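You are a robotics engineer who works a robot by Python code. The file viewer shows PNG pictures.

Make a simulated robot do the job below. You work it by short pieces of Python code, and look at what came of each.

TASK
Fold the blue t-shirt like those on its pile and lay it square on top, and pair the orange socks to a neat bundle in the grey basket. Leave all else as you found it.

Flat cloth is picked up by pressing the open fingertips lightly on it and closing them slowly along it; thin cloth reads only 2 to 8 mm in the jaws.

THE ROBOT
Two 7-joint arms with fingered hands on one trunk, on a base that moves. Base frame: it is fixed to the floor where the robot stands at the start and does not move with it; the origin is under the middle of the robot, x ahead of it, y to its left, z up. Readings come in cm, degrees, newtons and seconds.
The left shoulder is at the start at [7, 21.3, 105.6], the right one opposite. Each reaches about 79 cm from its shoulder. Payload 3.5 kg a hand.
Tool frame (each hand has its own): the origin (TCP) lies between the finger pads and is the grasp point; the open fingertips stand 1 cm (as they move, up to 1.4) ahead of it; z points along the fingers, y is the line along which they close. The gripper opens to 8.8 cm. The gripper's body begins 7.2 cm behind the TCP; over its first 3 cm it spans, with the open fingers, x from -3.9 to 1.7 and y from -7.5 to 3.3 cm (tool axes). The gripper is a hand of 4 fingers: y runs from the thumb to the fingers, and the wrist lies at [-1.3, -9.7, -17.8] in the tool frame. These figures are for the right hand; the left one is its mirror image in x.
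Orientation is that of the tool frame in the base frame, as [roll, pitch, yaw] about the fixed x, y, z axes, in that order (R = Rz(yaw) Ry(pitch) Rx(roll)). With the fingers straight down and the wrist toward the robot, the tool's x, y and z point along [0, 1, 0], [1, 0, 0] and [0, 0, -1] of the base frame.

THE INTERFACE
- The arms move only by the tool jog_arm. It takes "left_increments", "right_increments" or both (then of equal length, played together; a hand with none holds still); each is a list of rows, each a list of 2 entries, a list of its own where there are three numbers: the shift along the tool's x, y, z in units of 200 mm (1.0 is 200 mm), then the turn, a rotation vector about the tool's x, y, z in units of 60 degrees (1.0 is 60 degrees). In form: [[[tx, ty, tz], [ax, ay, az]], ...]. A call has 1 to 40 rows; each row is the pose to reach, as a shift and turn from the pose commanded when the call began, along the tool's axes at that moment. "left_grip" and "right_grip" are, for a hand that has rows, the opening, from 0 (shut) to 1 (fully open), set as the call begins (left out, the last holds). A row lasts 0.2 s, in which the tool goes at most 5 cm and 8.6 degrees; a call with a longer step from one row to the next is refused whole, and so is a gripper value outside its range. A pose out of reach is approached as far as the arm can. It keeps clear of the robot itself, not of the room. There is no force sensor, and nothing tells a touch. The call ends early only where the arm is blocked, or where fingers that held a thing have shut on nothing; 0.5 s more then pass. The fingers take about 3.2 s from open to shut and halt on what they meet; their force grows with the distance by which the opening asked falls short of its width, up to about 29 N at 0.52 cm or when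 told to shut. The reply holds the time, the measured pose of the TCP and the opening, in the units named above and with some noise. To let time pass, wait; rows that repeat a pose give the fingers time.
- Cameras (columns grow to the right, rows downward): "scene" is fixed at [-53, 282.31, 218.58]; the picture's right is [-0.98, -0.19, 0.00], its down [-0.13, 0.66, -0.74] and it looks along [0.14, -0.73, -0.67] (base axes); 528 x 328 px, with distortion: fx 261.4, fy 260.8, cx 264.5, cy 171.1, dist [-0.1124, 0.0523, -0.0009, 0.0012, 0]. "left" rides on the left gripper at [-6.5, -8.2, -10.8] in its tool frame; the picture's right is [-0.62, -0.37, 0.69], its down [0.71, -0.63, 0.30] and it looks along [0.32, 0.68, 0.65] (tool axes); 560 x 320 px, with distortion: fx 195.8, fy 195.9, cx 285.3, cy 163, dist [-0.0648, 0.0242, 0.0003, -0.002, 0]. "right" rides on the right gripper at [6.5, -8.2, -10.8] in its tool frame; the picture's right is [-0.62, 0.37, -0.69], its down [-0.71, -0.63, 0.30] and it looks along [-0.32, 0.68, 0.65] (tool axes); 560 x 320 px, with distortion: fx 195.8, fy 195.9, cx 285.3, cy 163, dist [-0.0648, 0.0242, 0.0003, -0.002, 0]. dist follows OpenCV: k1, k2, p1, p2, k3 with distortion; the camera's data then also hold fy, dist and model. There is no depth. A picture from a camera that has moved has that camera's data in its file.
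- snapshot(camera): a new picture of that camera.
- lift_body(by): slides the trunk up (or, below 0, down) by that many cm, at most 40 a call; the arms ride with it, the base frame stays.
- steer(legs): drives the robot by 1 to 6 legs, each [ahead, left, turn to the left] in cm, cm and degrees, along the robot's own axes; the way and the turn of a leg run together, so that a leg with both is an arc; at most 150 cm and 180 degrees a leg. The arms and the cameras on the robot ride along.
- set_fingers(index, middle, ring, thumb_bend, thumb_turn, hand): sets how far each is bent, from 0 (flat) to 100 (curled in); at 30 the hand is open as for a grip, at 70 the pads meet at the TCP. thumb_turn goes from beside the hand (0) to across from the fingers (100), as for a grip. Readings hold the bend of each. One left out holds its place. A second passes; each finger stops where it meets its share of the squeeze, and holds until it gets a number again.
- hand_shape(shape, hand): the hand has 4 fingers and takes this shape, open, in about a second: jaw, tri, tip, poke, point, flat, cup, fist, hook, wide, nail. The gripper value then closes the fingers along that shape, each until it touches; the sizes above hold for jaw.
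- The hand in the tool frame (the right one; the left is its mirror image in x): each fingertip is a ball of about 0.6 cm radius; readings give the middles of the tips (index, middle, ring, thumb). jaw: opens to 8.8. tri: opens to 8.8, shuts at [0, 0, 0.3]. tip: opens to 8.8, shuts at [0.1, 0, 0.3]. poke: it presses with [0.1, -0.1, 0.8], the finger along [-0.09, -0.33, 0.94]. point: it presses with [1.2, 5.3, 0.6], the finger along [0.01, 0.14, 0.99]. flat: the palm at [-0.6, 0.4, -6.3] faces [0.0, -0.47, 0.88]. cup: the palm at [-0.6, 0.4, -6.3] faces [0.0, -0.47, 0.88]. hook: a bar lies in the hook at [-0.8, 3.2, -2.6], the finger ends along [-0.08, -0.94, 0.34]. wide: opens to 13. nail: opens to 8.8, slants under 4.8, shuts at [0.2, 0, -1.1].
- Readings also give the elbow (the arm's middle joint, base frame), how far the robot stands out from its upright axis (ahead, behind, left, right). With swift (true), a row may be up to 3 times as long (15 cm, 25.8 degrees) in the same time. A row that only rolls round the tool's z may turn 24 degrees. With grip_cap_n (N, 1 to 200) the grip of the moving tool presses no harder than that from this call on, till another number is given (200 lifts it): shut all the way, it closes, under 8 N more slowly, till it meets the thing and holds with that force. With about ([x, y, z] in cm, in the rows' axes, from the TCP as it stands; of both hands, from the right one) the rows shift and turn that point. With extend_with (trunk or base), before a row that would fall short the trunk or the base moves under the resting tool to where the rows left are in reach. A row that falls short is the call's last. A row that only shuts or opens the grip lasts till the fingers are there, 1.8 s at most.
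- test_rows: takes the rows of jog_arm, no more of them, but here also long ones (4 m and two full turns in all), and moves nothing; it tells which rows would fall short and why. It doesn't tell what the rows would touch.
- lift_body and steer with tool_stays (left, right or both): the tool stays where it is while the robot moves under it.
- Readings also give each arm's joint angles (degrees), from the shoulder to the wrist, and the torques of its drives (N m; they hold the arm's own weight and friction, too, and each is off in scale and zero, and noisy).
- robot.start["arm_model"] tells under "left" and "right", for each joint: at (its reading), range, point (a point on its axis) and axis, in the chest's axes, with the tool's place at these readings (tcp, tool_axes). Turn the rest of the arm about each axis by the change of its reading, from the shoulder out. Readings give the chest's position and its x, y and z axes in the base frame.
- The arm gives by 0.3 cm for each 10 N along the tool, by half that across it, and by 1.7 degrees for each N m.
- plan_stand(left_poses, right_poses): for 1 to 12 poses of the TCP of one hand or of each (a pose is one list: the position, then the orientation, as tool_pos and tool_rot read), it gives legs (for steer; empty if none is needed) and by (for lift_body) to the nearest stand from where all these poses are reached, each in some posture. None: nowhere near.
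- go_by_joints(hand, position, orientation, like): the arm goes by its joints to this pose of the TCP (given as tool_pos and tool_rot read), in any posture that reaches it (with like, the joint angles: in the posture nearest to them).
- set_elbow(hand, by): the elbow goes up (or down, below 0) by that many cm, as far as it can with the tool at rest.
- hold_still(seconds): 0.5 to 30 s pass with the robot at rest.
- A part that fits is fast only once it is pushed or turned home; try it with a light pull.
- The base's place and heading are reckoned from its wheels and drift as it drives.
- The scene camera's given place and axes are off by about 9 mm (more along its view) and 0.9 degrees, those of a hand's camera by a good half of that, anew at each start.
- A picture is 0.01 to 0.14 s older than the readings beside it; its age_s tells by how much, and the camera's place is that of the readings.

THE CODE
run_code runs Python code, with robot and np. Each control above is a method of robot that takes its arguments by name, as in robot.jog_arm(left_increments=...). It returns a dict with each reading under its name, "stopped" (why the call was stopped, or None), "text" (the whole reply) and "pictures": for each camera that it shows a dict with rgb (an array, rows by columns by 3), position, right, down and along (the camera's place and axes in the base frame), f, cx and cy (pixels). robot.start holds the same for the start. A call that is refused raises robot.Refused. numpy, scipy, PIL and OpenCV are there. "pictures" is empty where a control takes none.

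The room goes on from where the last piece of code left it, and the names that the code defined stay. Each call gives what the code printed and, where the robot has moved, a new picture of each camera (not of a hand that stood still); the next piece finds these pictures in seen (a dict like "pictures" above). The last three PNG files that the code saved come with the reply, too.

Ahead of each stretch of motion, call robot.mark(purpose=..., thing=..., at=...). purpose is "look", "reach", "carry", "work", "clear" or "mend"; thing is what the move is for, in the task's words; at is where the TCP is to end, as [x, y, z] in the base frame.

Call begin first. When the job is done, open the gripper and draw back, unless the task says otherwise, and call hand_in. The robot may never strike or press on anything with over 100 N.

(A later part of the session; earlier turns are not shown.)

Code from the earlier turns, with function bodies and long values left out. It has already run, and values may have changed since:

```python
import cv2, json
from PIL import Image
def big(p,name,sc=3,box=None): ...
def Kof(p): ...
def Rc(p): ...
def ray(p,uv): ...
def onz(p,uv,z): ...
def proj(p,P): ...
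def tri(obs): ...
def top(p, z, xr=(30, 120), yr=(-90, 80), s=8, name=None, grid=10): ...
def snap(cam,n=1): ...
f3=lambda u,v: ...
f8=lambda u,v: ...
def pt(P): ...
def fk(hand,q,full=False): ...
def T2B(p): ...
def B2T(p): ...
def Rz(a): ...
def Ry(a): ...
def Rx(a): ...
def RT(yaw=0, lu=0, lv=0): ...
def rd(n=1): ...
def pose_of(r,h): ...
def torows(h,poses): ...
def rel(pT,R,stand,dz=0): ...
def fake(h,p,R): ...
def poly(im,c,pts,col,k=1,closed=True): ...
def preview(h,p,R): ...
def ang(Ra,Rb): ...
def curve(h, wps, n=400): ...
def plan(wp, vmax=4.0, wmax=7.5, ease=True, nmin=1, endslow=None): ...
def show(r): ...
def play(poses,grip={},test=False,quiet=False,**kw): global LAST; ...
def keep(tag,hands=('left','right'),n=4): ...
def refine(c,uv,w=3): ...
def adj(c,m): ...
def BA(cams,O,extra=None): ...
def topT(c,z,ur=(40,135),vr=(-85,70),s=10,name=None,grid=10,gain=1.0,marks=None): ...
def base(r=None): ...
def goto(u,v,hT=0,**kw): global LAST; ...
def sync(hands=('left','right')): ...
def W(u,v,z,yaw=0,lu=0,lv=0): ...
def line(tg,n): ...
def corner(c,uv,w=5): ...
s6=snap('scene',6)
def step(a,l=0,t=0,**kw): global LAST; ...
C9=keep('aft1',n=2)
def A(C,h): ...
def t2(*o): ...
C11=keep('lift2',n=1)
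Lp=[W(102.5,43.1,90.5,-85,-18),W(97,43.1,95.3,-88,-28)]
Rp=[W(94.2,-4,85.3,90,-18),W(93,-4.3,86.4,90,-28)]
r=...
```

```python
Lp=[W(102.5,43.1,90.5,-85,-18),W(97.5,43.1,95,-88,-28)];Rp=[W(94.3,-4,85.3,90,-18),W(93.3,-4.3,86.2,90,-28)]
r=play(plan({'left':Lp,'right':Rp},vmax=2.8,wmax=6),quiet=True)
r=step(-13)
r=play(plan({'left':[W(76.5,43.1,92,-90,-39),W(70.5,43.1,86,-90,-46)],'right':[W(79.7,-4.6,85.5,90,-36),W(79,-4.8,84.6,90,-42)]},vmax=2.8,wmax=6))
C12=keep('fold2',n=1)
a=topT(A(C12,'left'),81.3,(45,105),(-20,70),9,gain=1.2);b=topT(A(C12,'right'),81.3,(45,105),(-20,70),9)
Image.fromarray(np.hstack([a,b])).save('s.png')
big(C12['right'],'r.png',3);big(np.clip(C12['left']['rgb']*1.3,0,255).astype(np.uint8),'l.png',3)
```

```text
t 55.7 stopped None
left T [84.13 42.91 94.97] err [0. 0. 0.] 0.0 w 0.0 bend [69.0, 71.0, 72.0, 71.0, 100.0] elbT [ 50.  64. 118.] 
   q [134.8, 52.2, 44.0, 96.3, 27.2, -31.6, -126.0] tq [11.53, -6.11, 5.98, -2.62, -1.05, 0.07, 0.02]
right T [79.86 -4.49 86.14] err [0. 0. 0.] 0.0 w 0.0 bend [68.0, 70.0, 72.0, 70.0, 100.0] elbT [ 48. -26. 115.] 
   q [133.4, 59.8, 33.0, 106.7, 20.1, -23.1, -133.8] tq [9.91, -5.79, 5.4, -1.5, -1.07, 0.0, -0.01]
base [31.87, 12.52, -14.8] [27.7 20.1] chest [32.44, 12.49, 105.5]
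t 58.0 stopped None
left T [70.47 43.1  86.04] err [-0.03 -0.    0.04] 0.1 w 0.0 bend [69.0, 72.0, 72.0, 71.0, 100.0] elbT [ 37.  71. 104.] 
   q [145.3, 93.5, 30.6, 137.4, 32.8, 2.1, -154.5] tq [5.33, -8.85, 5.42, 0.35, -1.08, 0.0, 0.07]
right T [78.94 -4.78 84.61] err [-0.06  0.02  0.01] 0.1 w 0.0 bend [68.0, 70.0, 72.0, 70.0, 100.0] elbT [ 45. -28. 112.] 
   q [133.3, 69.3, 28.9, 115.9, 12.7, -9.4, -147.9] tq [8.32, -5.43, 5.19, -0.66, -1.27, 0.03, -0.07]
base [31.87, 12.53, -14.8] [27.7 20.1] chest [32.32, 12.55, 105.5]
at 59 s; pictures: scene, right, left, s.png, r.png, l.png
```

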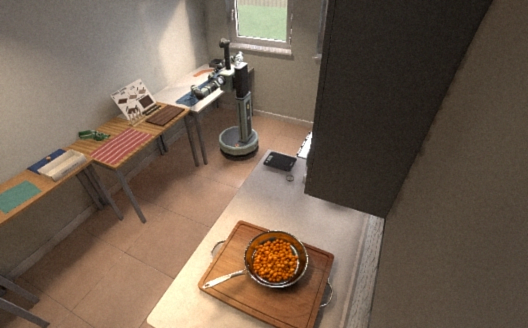

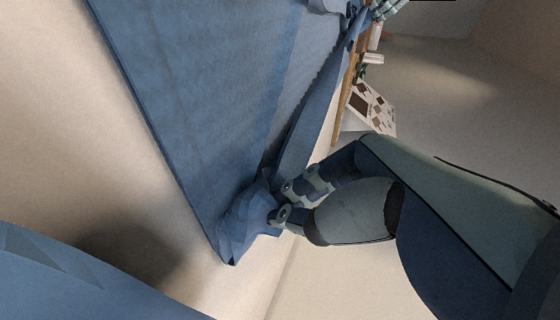

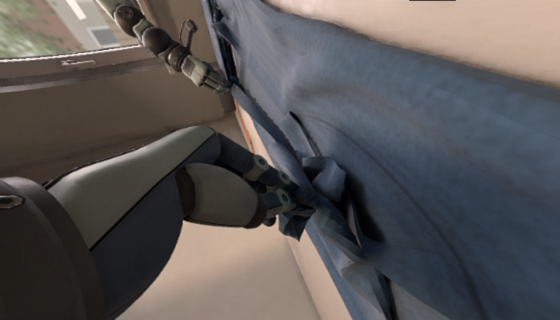

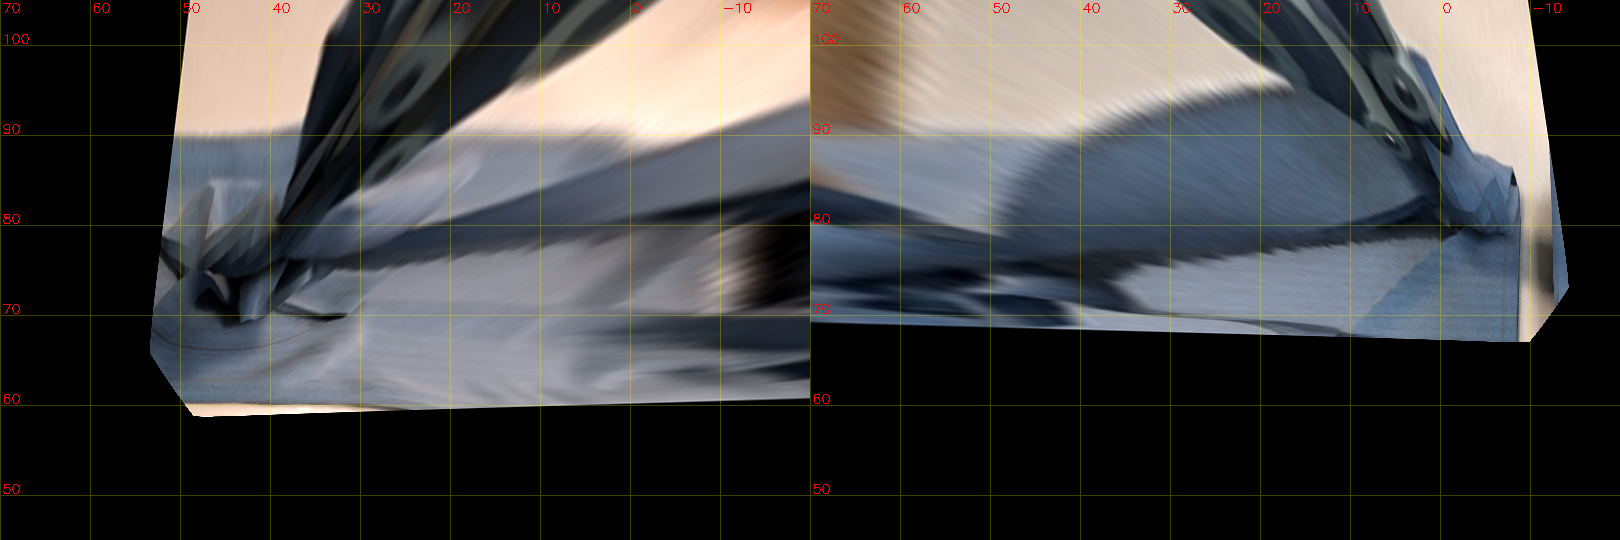

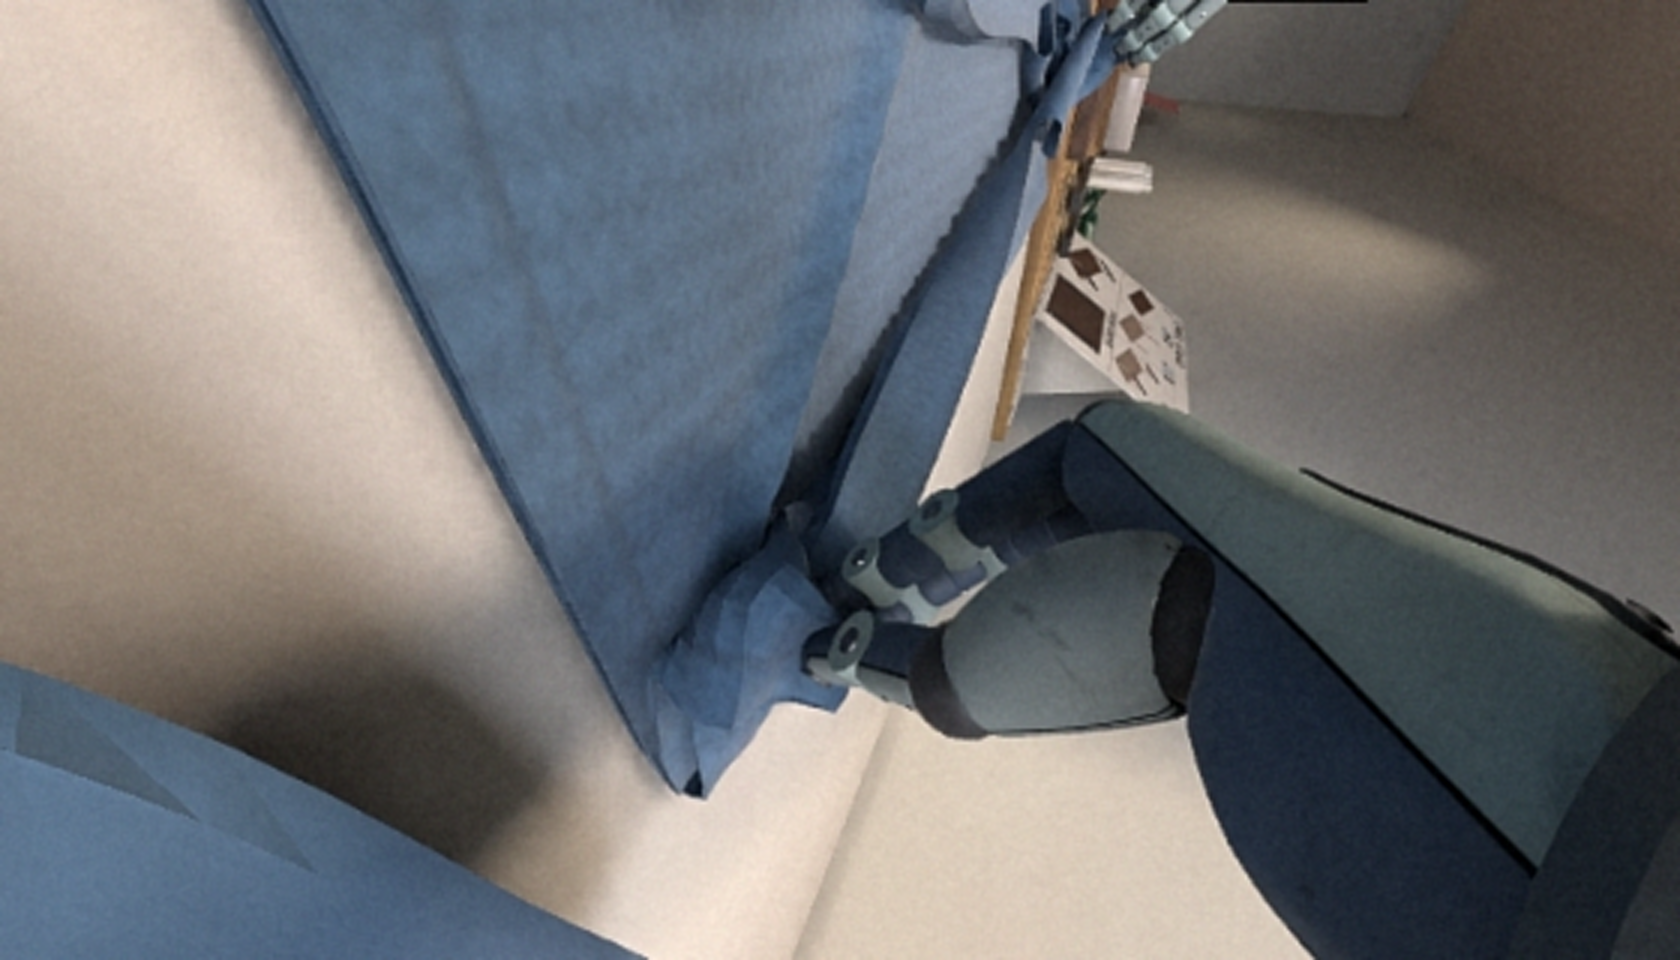

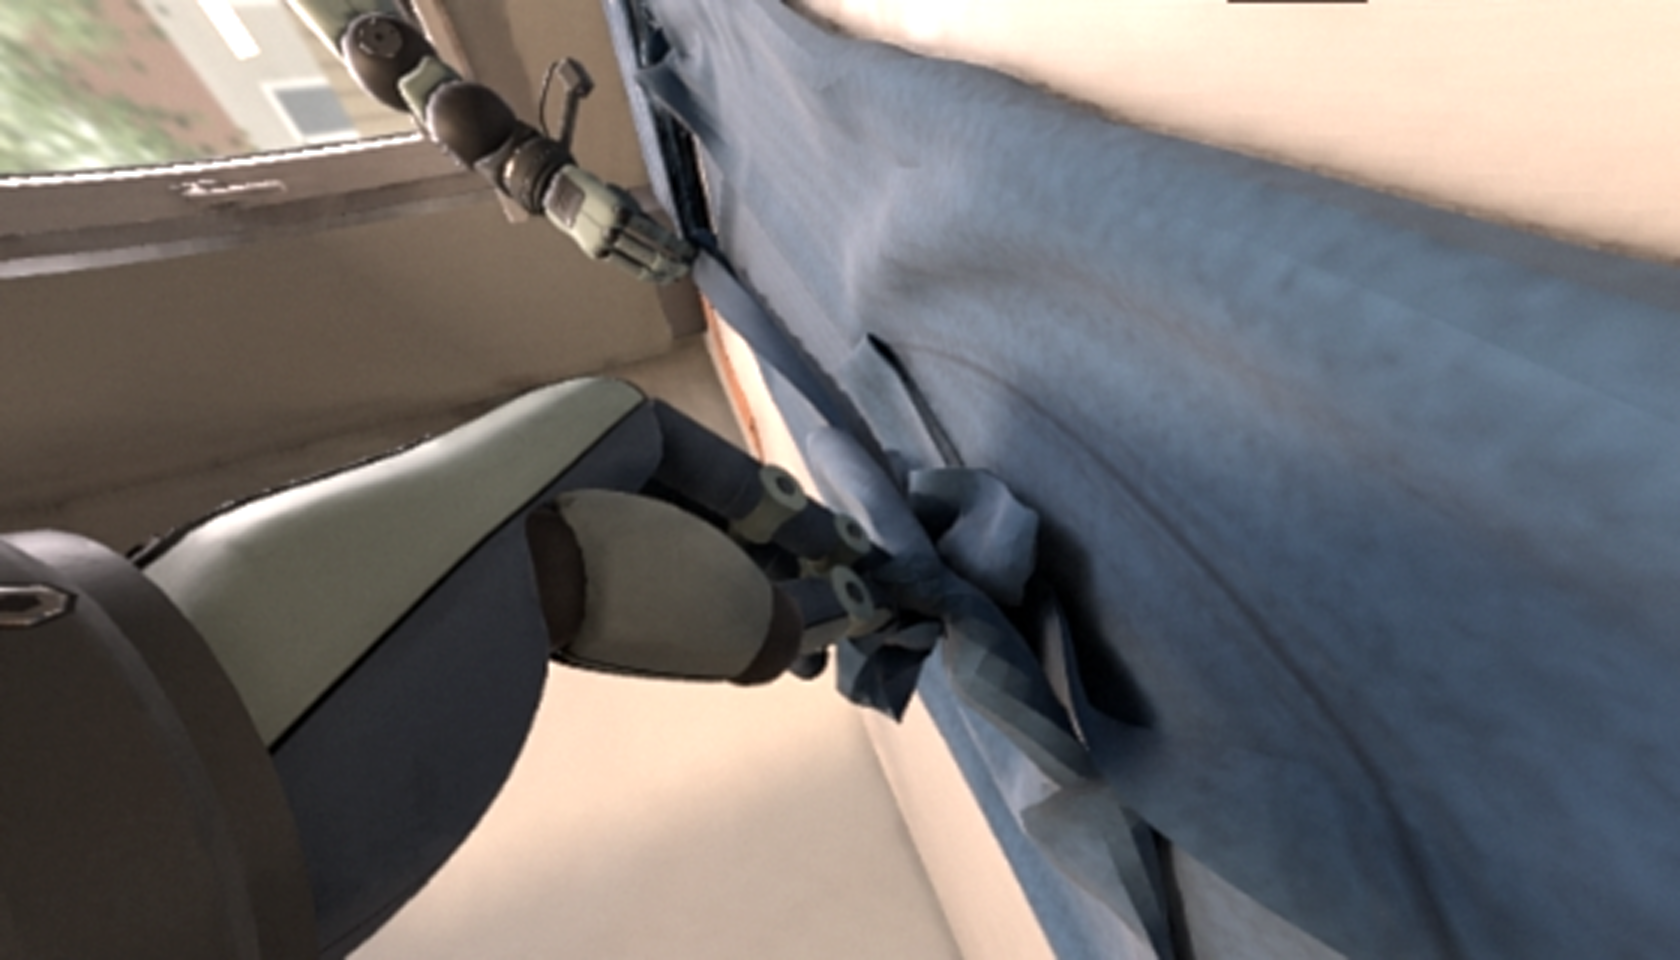

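```python
s7=snap('scene',8)
Image.fromarray(np.hstack([topT(s6,81,(45,115),(-30,70),8),topT(s7,81,(45,115),(-30,70),8)])).save('s.png')
for z in (80.7,81,81.4): print(B2T(onz(A(C12,'right'),f3(690,797),z)).round(1), B2T(onz(A(C12,'left'),f3(1052,958),z)).round(1), B2T(onz(A(C12,'left'),f3(915,690),z)).round(1))
print(A(C12,'left')['position'],A(C12,'right')['position'])
```

```text
[86.8 -8.1 80.7] [93.3 50.5 80.7] [93.9 35.2 80.7]
[86.  -8.2 81. ] [92.  50.6 81. ] [92.5 35.8 81. ]
[84.9 -8.5 81.4] [90.2 50.6 81.4] [90.7 36.6 81.4]
[69.09421138 35.28081072 88.74979856] [ 61.5712225  -28.86874716  88.32148991]
at 59 s; pictures: s.png
```

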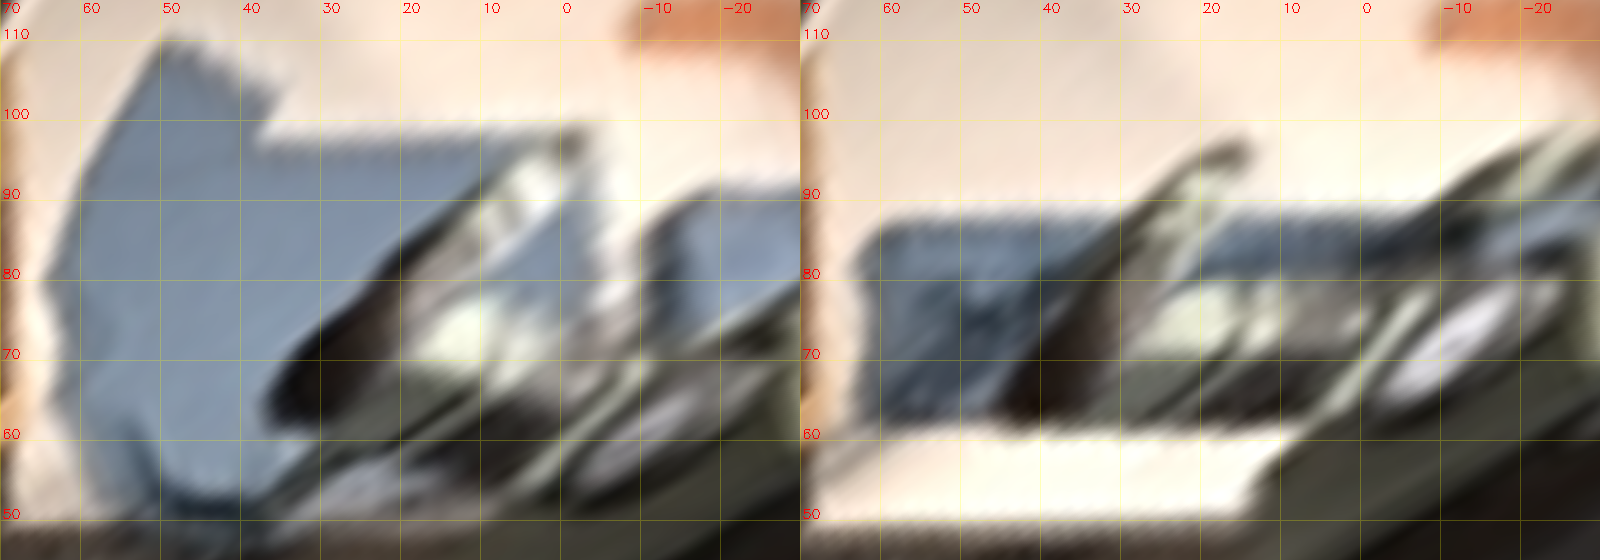

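```python
r=play(line({'left':W(68.6,43.1,84.8,-90,-45),'right':W(77.6,-5.0,84.2,90,-42)},[0.35,0.75,1.0]),quiet=True)
robot.mark(purpose='clear',thing='blue t-shirt, far side',at=T2B([66,38,97]).tolist())
r=play(line({'left':W(68,43.1,84.9,-90,-43),'right':W(76.9,-5.0,84.4,90,-41)},5),grip={'left':0.45,'right':0.45},quiet=True)
pl=plan({'left':[W(65.5,43,87,-90,-33),W(66,38,98,-80,0)],'right':[W(73.8,-5,85.5,90,-33),W(71,-7,94,85,0)]},vmax=3.2)
r=play(pl,test=True)
if 'every row' in r['text']: r=play(pl)
C13=keep('aft2',n=2)
a=topT(A(C13,'left'),81.3,(45,105),(-20,70),9,gain=1.2);b=topT(A(C13,'right'),81.3,(45,105),(-20,70),9)
Image.fromarray(np.hstack([a,b])).save('s.png')
big(C13['right'],'r.png',3);big(np.clip(C13['left']['rgb']*1.3,0,255).astype(np.uint8),'l.png',3)
```

```text
8 rows: every row is in reach
t 64.3 stopped None
left T [65.97 38.1  98.02] err [-0.03  0.1   0.02] 0.2 w 3.96 bend [52.0, 52.0, 52.0, 52.0, 100.0] elbT [ 45.  66. 119.] 
   q [150.1, 61.1, 51.3, 122.7, 46.2, -40.3, -91.7] tq [7.64, -7.2, 5.01, -2.98, -0.77, 0.02, 0.02]
right T [70.9  -7.   94.05] err [-0.1  -0.    0.05] 0.1 w 4.02 bend [52.0, 52.0, 52.0, 51.0, 100.0] elbT [ 46. -25. 119.] 
   q [150.0, 58.5, 32.9, 104.0, 46.0, -50.7, -119.2] tq [9.12, -6.63, 4.88, -2.12, -0.75, -0.19, -0.03]
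base [31.86, 12.53, -14.8] [27.7 20.1] chest [32.34, 12.51, 105.47]
at 64 s; pictures: scene, right, left, s.png, r.png, l.png
```

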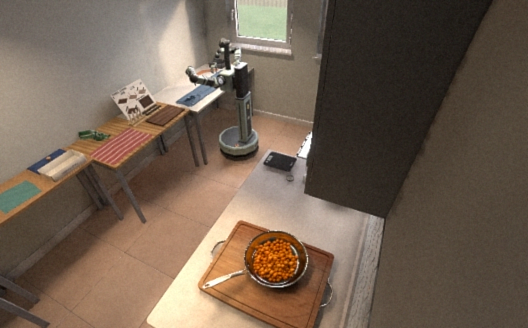

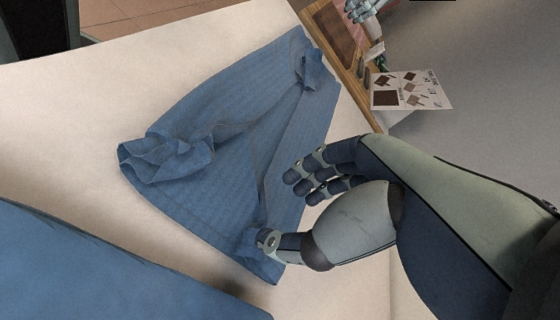

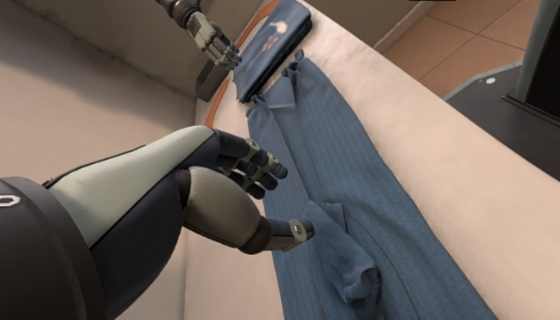

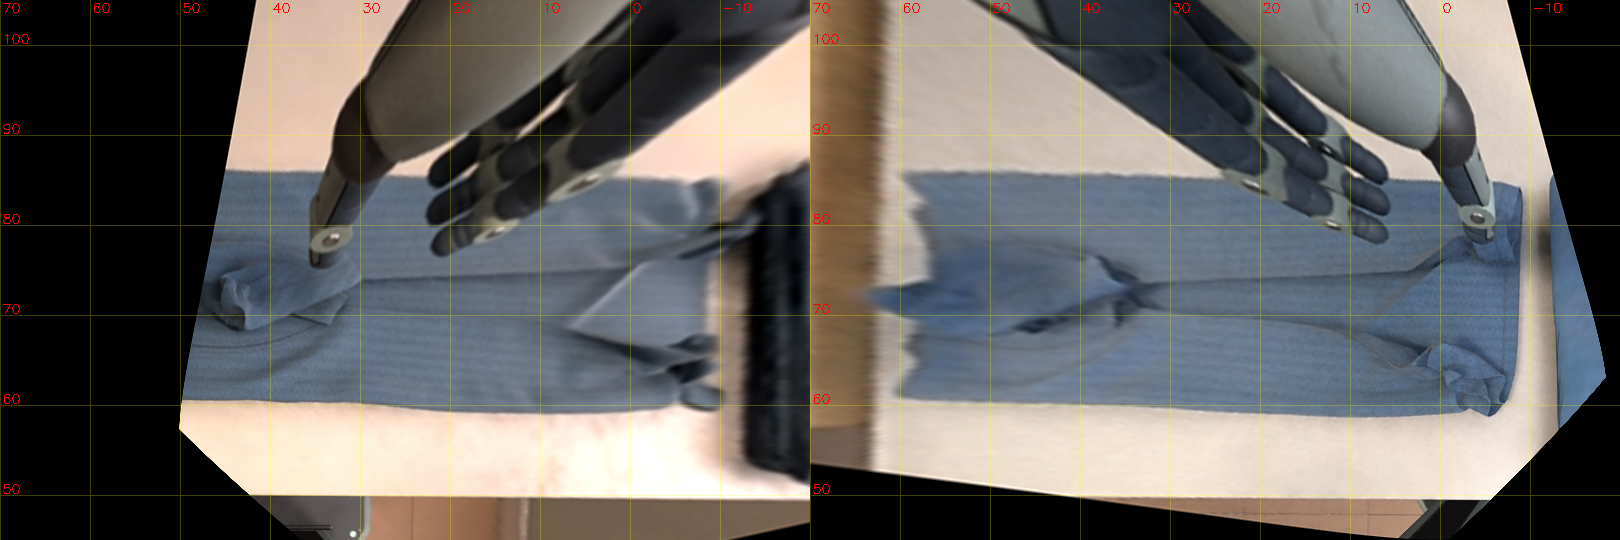

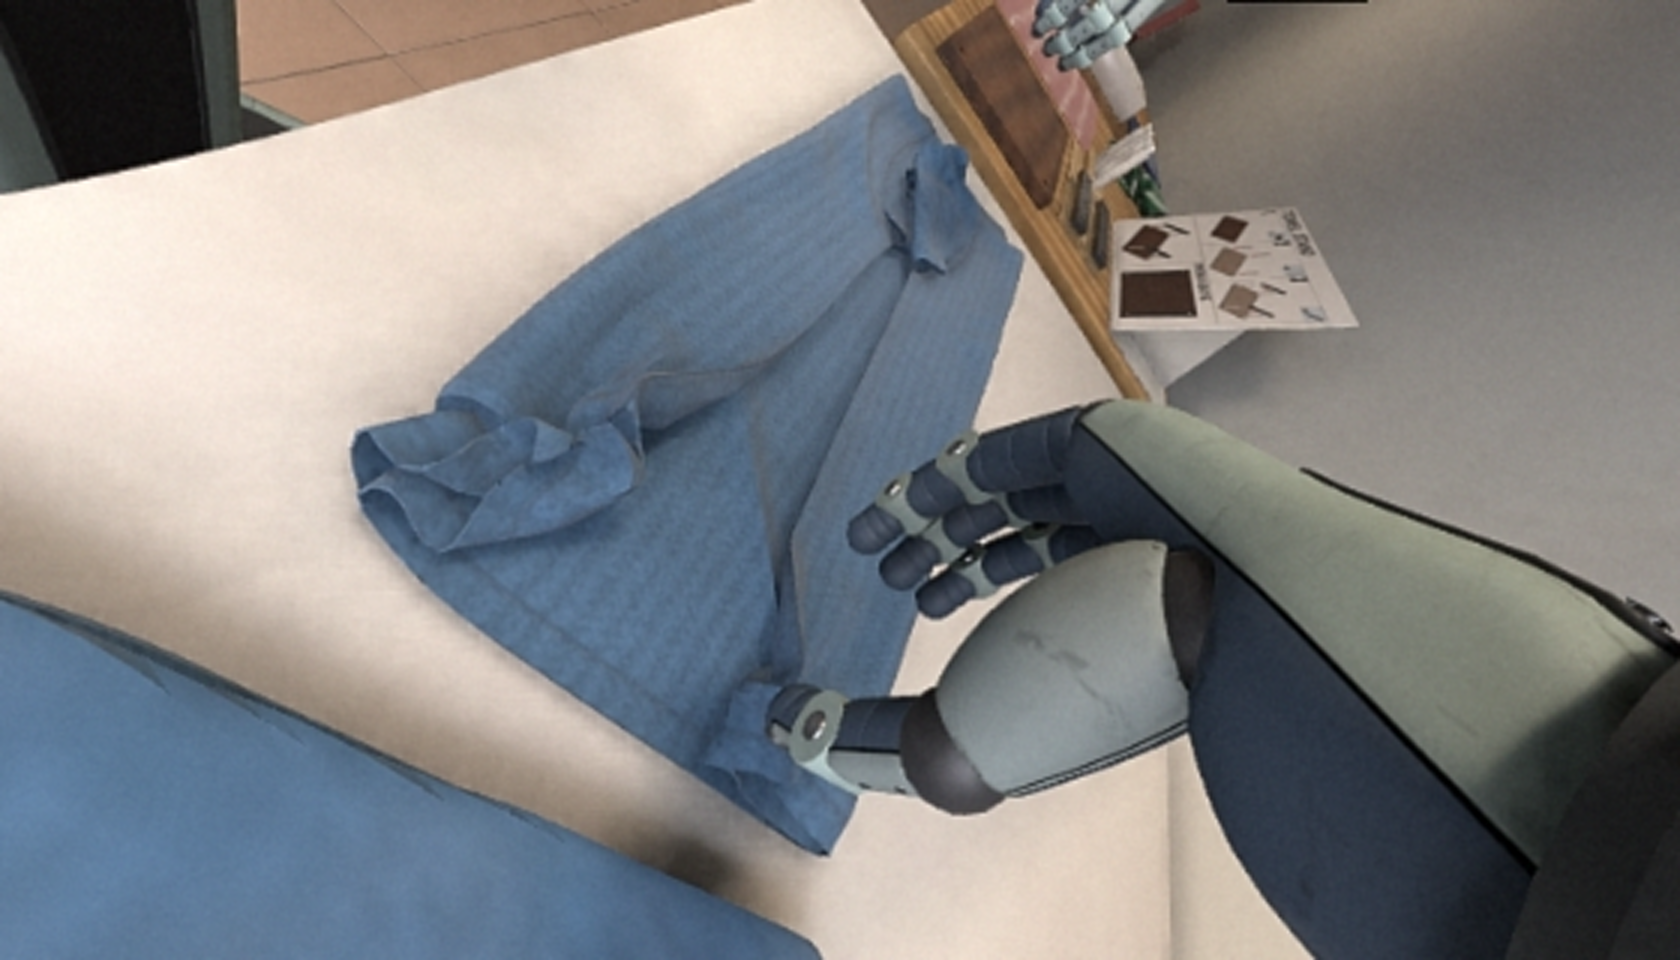

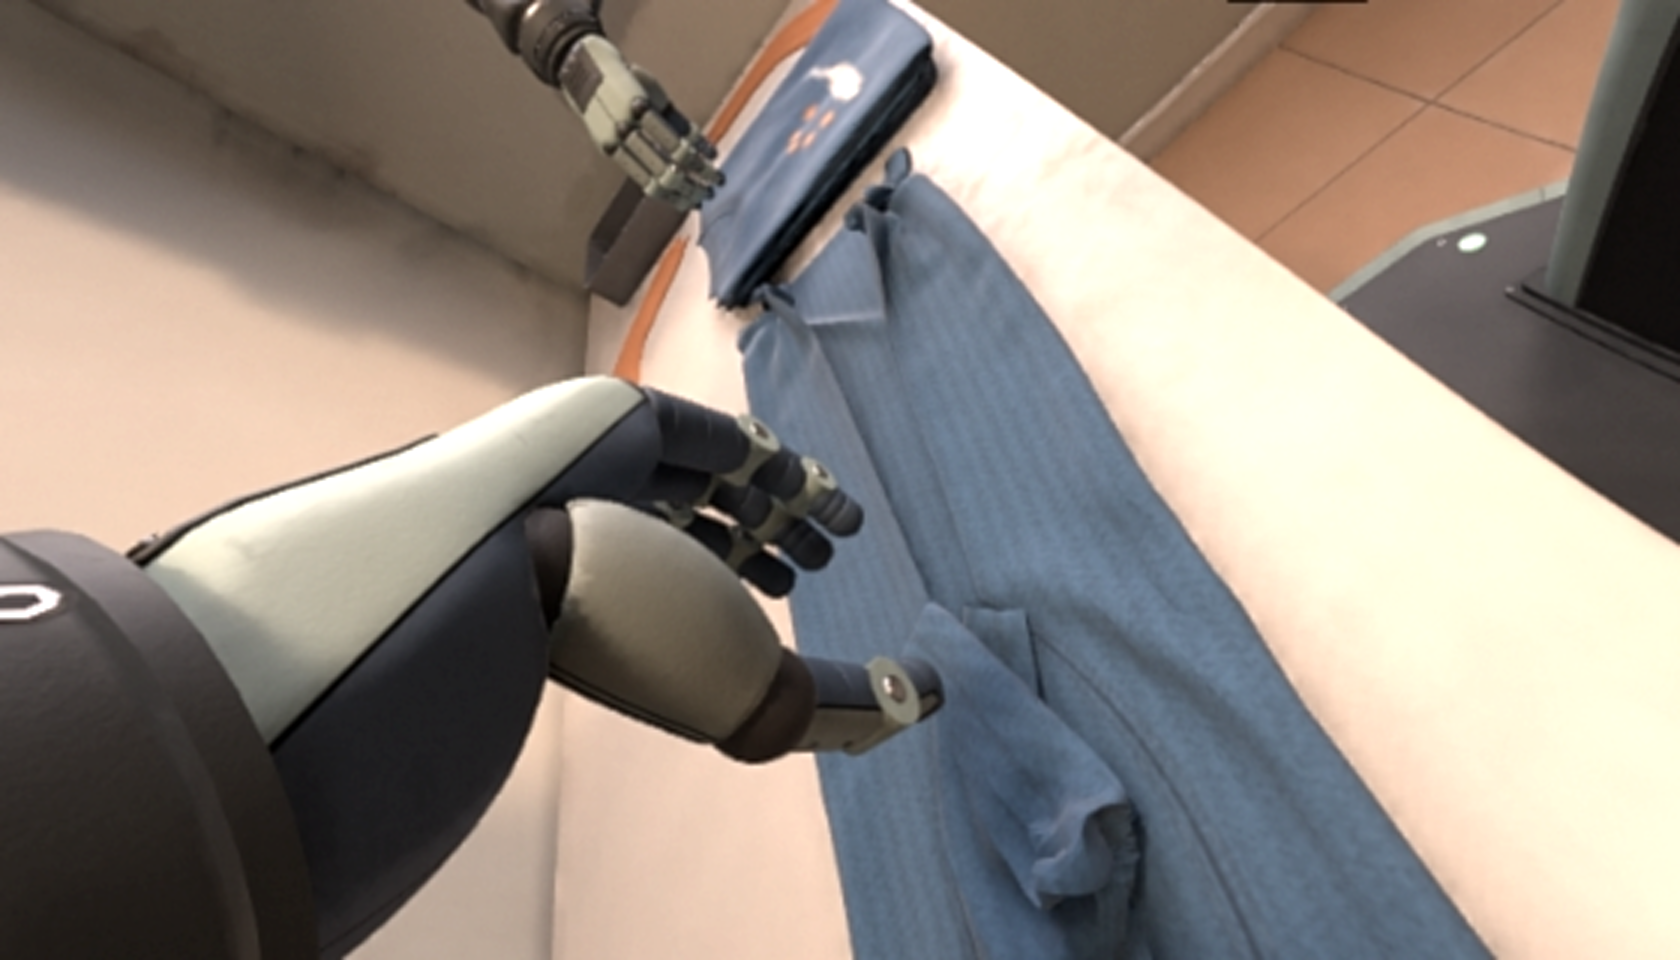

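```python
C13=keep('aft2b',n=6)
def crop(c,box,k,gain=1.4):
    im=cv2.resize(c['rgb'][box[1]:box[3],box[0]:box[2]],None,fx=k,fy=k,interpolation=cv2.INTER_CUBIC).astype(float)
    return np.clip((im-im.mean())*1.5+im.mean()*gain,0,255).astype(np.uint8)
Image.fromarray(np.hstack([crop(C13['left'],(290,190,400,320),8),crop(C13['right'],(270,10,380,140),8,1.1)])).save('l.png')
Image.fromarray(np.hstack([crop(C13['right'],(105,100,235,200),9,1.1),crop(C13['left'],(240,35,320,135),9,1.2)])).save('r.png')
t2((A(C13,'left'),(1040,905)),(A(C13,'right'),(965,150)))
t2((A(C13,'left'),(1125,800)),(A(C13,'right'),(922,145)))
t2((A(C13,'right'),(540,421)),(A(C9,'right'),(230,353)))
t2((A(C13,'right'),(532,460)),(A(C9,'right'),(215,405)))
t2((A(C13,'right'),(440,551)),(A(C9,'right'),(72,530)))
t2((A(C13,'right'),(640,378)),(A(C9,'right'),(387,312)))
t2((A(C13,'right'),(480,496)),(A(C9,'right'),(140,455)))
```

```text
[70.4 45.3 87.1] [array([ 3.5, -1.5]), array([1.3, 0.5])]
[67.2 43.2 84.7] [array([ 0.7, -0.3]), array([0.3, 0.2])]
[62.5 -2.4 84.7] [array([ 0.7, -2. ]), array([-1.1,  2.6])]
[63.2 -3.5 84.1] [array([ 0.6, -1.8]), array([-1.1,  2.4])]
[63.2 -6.9 81.2] [array([ 0.4, -1.5]), array([-1.2,  2. ])]
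[63.9  0.8 86.1] [array([ 0.4, -1. ]), array([-0.5,  1.3])]
[62.8 -5.  82.6] [array([ 0.5, -1.6]), array([-1. ,  2.1])]
at 64 s; pictures: l.png, r.png
```

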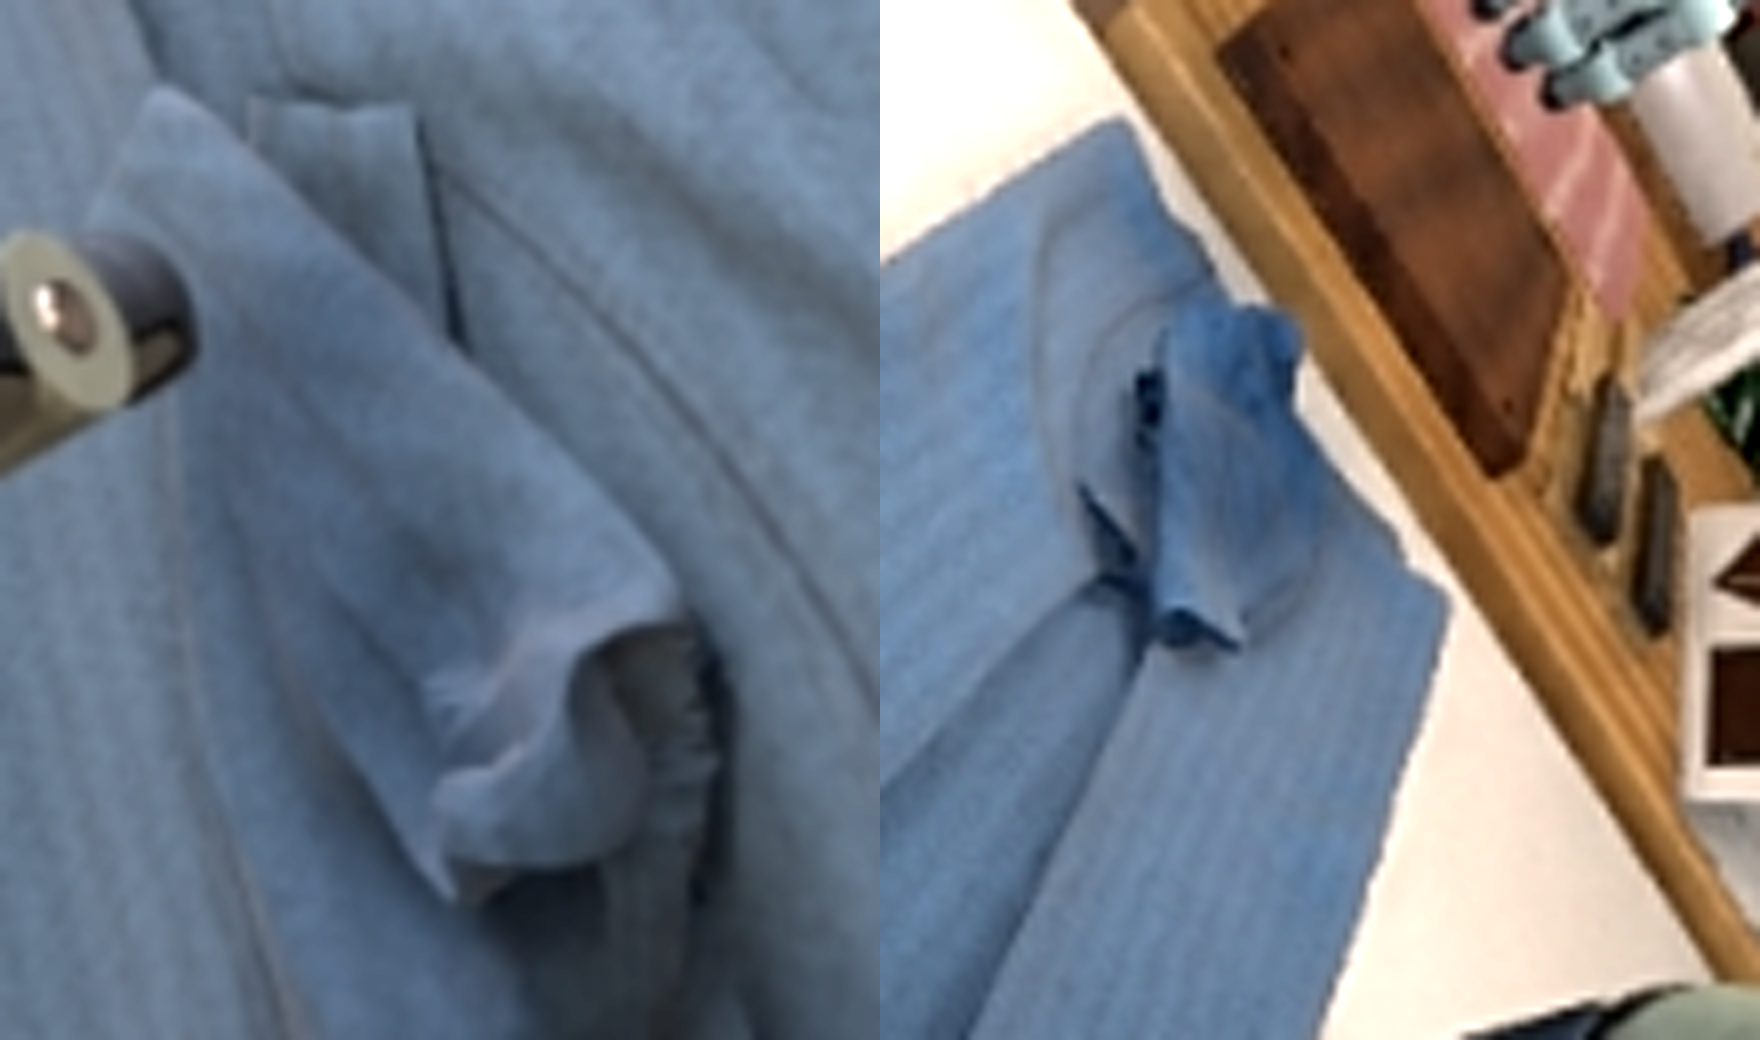

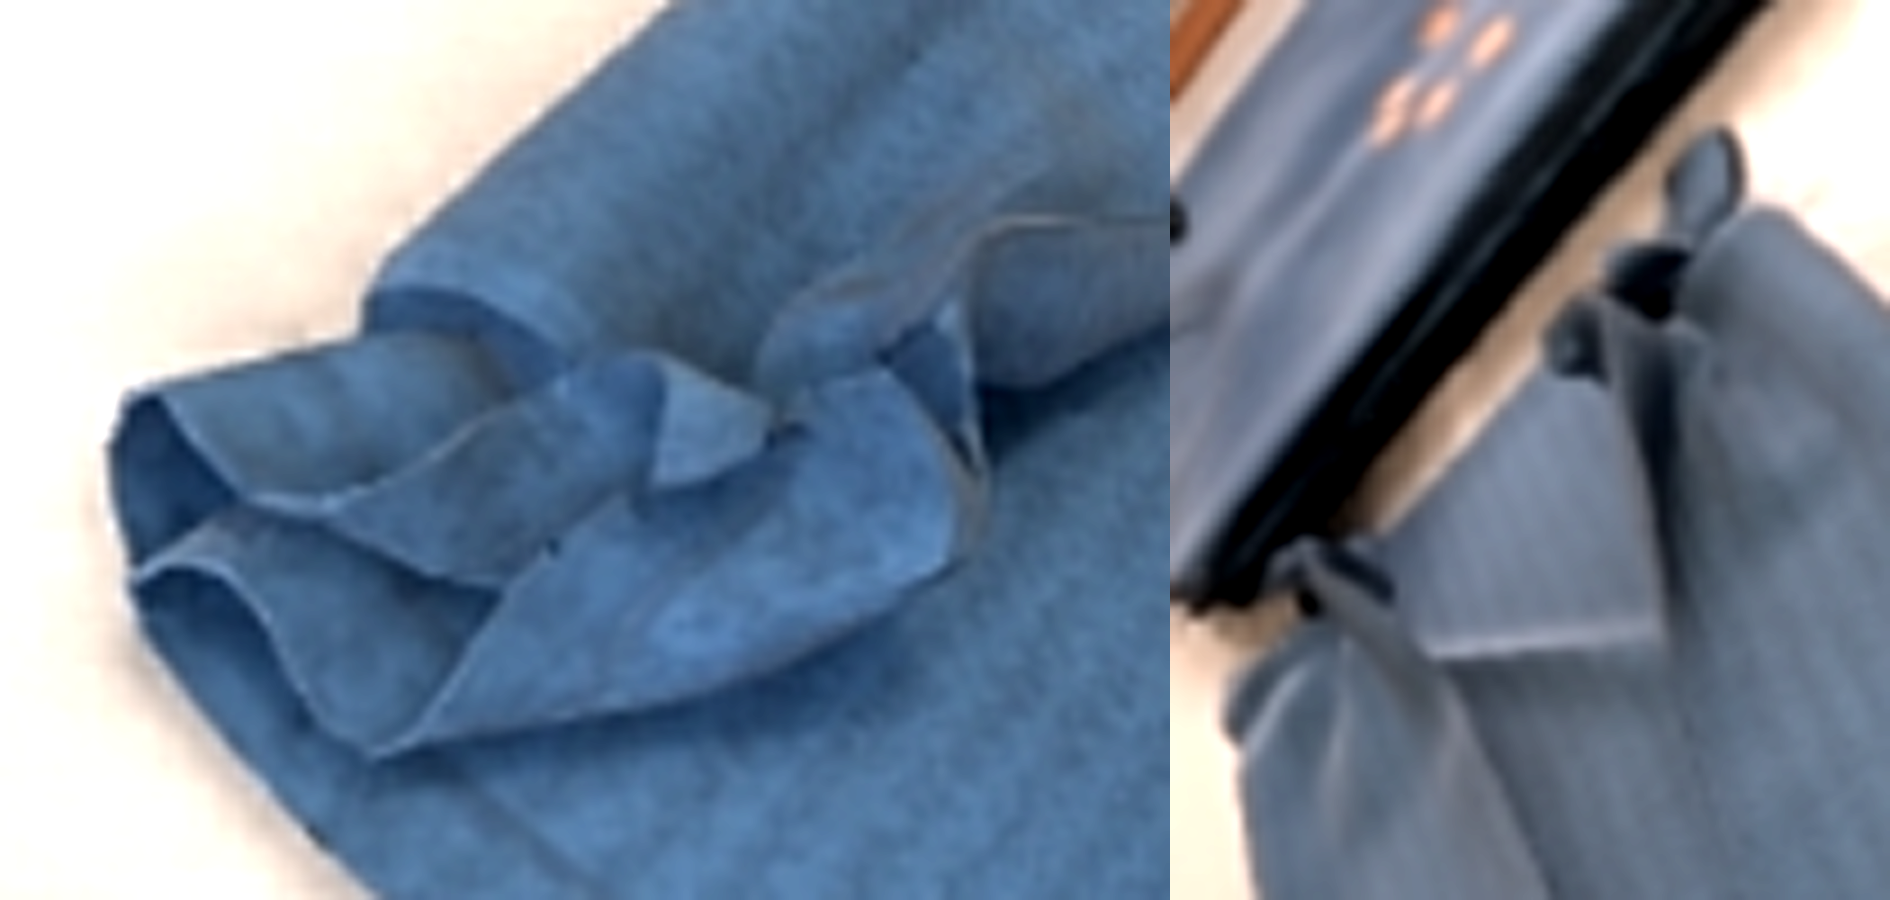

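```python
robot.mark(purpose='mend',thing='blue t-shirt, raised sleeve tip and hem corner',at=T2B([65,45,82.3]).tolist())
pl=plan({'left':[W(75,44.5,90,-85),W(74.5,45,86.3,-88)],'right':[W(59,-1,89,80),W(57.5,0.2,84.6,80)]},vmax=3.5,endslow=[0.6])
r=play(pl,test=True)
pl2={'left':[W(69.5,45,85.6,-88),W(66,45,83.8,-88),W(65,45,82.3,-88)],'right':[W(62.5,-0.2,84.3,80),W(66.3,-1.2,83,80),W(67.3,-1.8,81.9,80)]}
r=play({h:[pl[h][-1]]+pl2[h] for h in pl},test=True)
```

```text
8 rows: every row is in reach
4 rows: every row is in reach
at 64 s; pictures: scene
```

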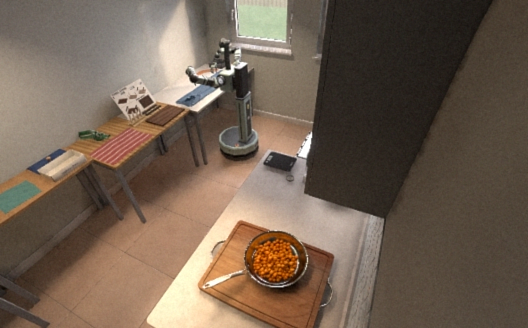

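```python
pl=plan({'left':[W(75,44.5,90,-85),W(74.5,45,86.3,-88)],'right':[W(59,-1.5,89,80),W(57.5,-0.6,84.6,80)]},vmax=3.5,endslow=[0.6])
r=play(pl,grip={'left':0.2,'right':0.25},quiet=True)
pl2={'left':[W(69.5,45,85.6,-88),W(66,45,83.8,-88),W(65,45,82.2,-88)],'right':[W(62.5,-0.8,84.2,80),W(66.3,-1.8,83,80),W(67.3,-2.3,81.9,80)]}
r=play(plan(pl2,vmax=1.8))
C14=keep('press1',n=1)
big(C14['right'],'r.png',3);big(np.clip(C14['left']['rgb']*1.3,0,255).astype(np.uint8),'l.png',3)
```

```text
t 69.2 stopped None
left T [64.92 45.04 82.26] err [-0.08  0.04  0.06] 0.1 w 1.68 bend [62.0, 62.0, 62.0, 63.0, 100.0] elbT [ 45.  69. 112.] 
   q [136.6, 70.2, 34.2, 120.0, 43.1, -31.0, -124.3] tq [8.41, -7.35, 5.23, -0.87, -0.62, -0.19, 0.05]
right T [67.22 -2.25 82.  ] err [-0.08  0.05  0.1 ] 0.2 w 2.31 bend [60.0, 61.0, 60.0, 59.0, 100.0] elbT [ 46. -27. 113.] 
   q [131.9, 66.7, 37.3, 120.2, 37.0, -24.5, -113.0] tq [7.55, -5.55, 4.54, -0.75, -0.78, 0.19, -0.01]
base [31.86, 12.53, -14.8] [27.7 20.1] chest [32.31, 12.55, 105.45]
at 69 s; pictures: scene, right, left, r.png, l.png
```

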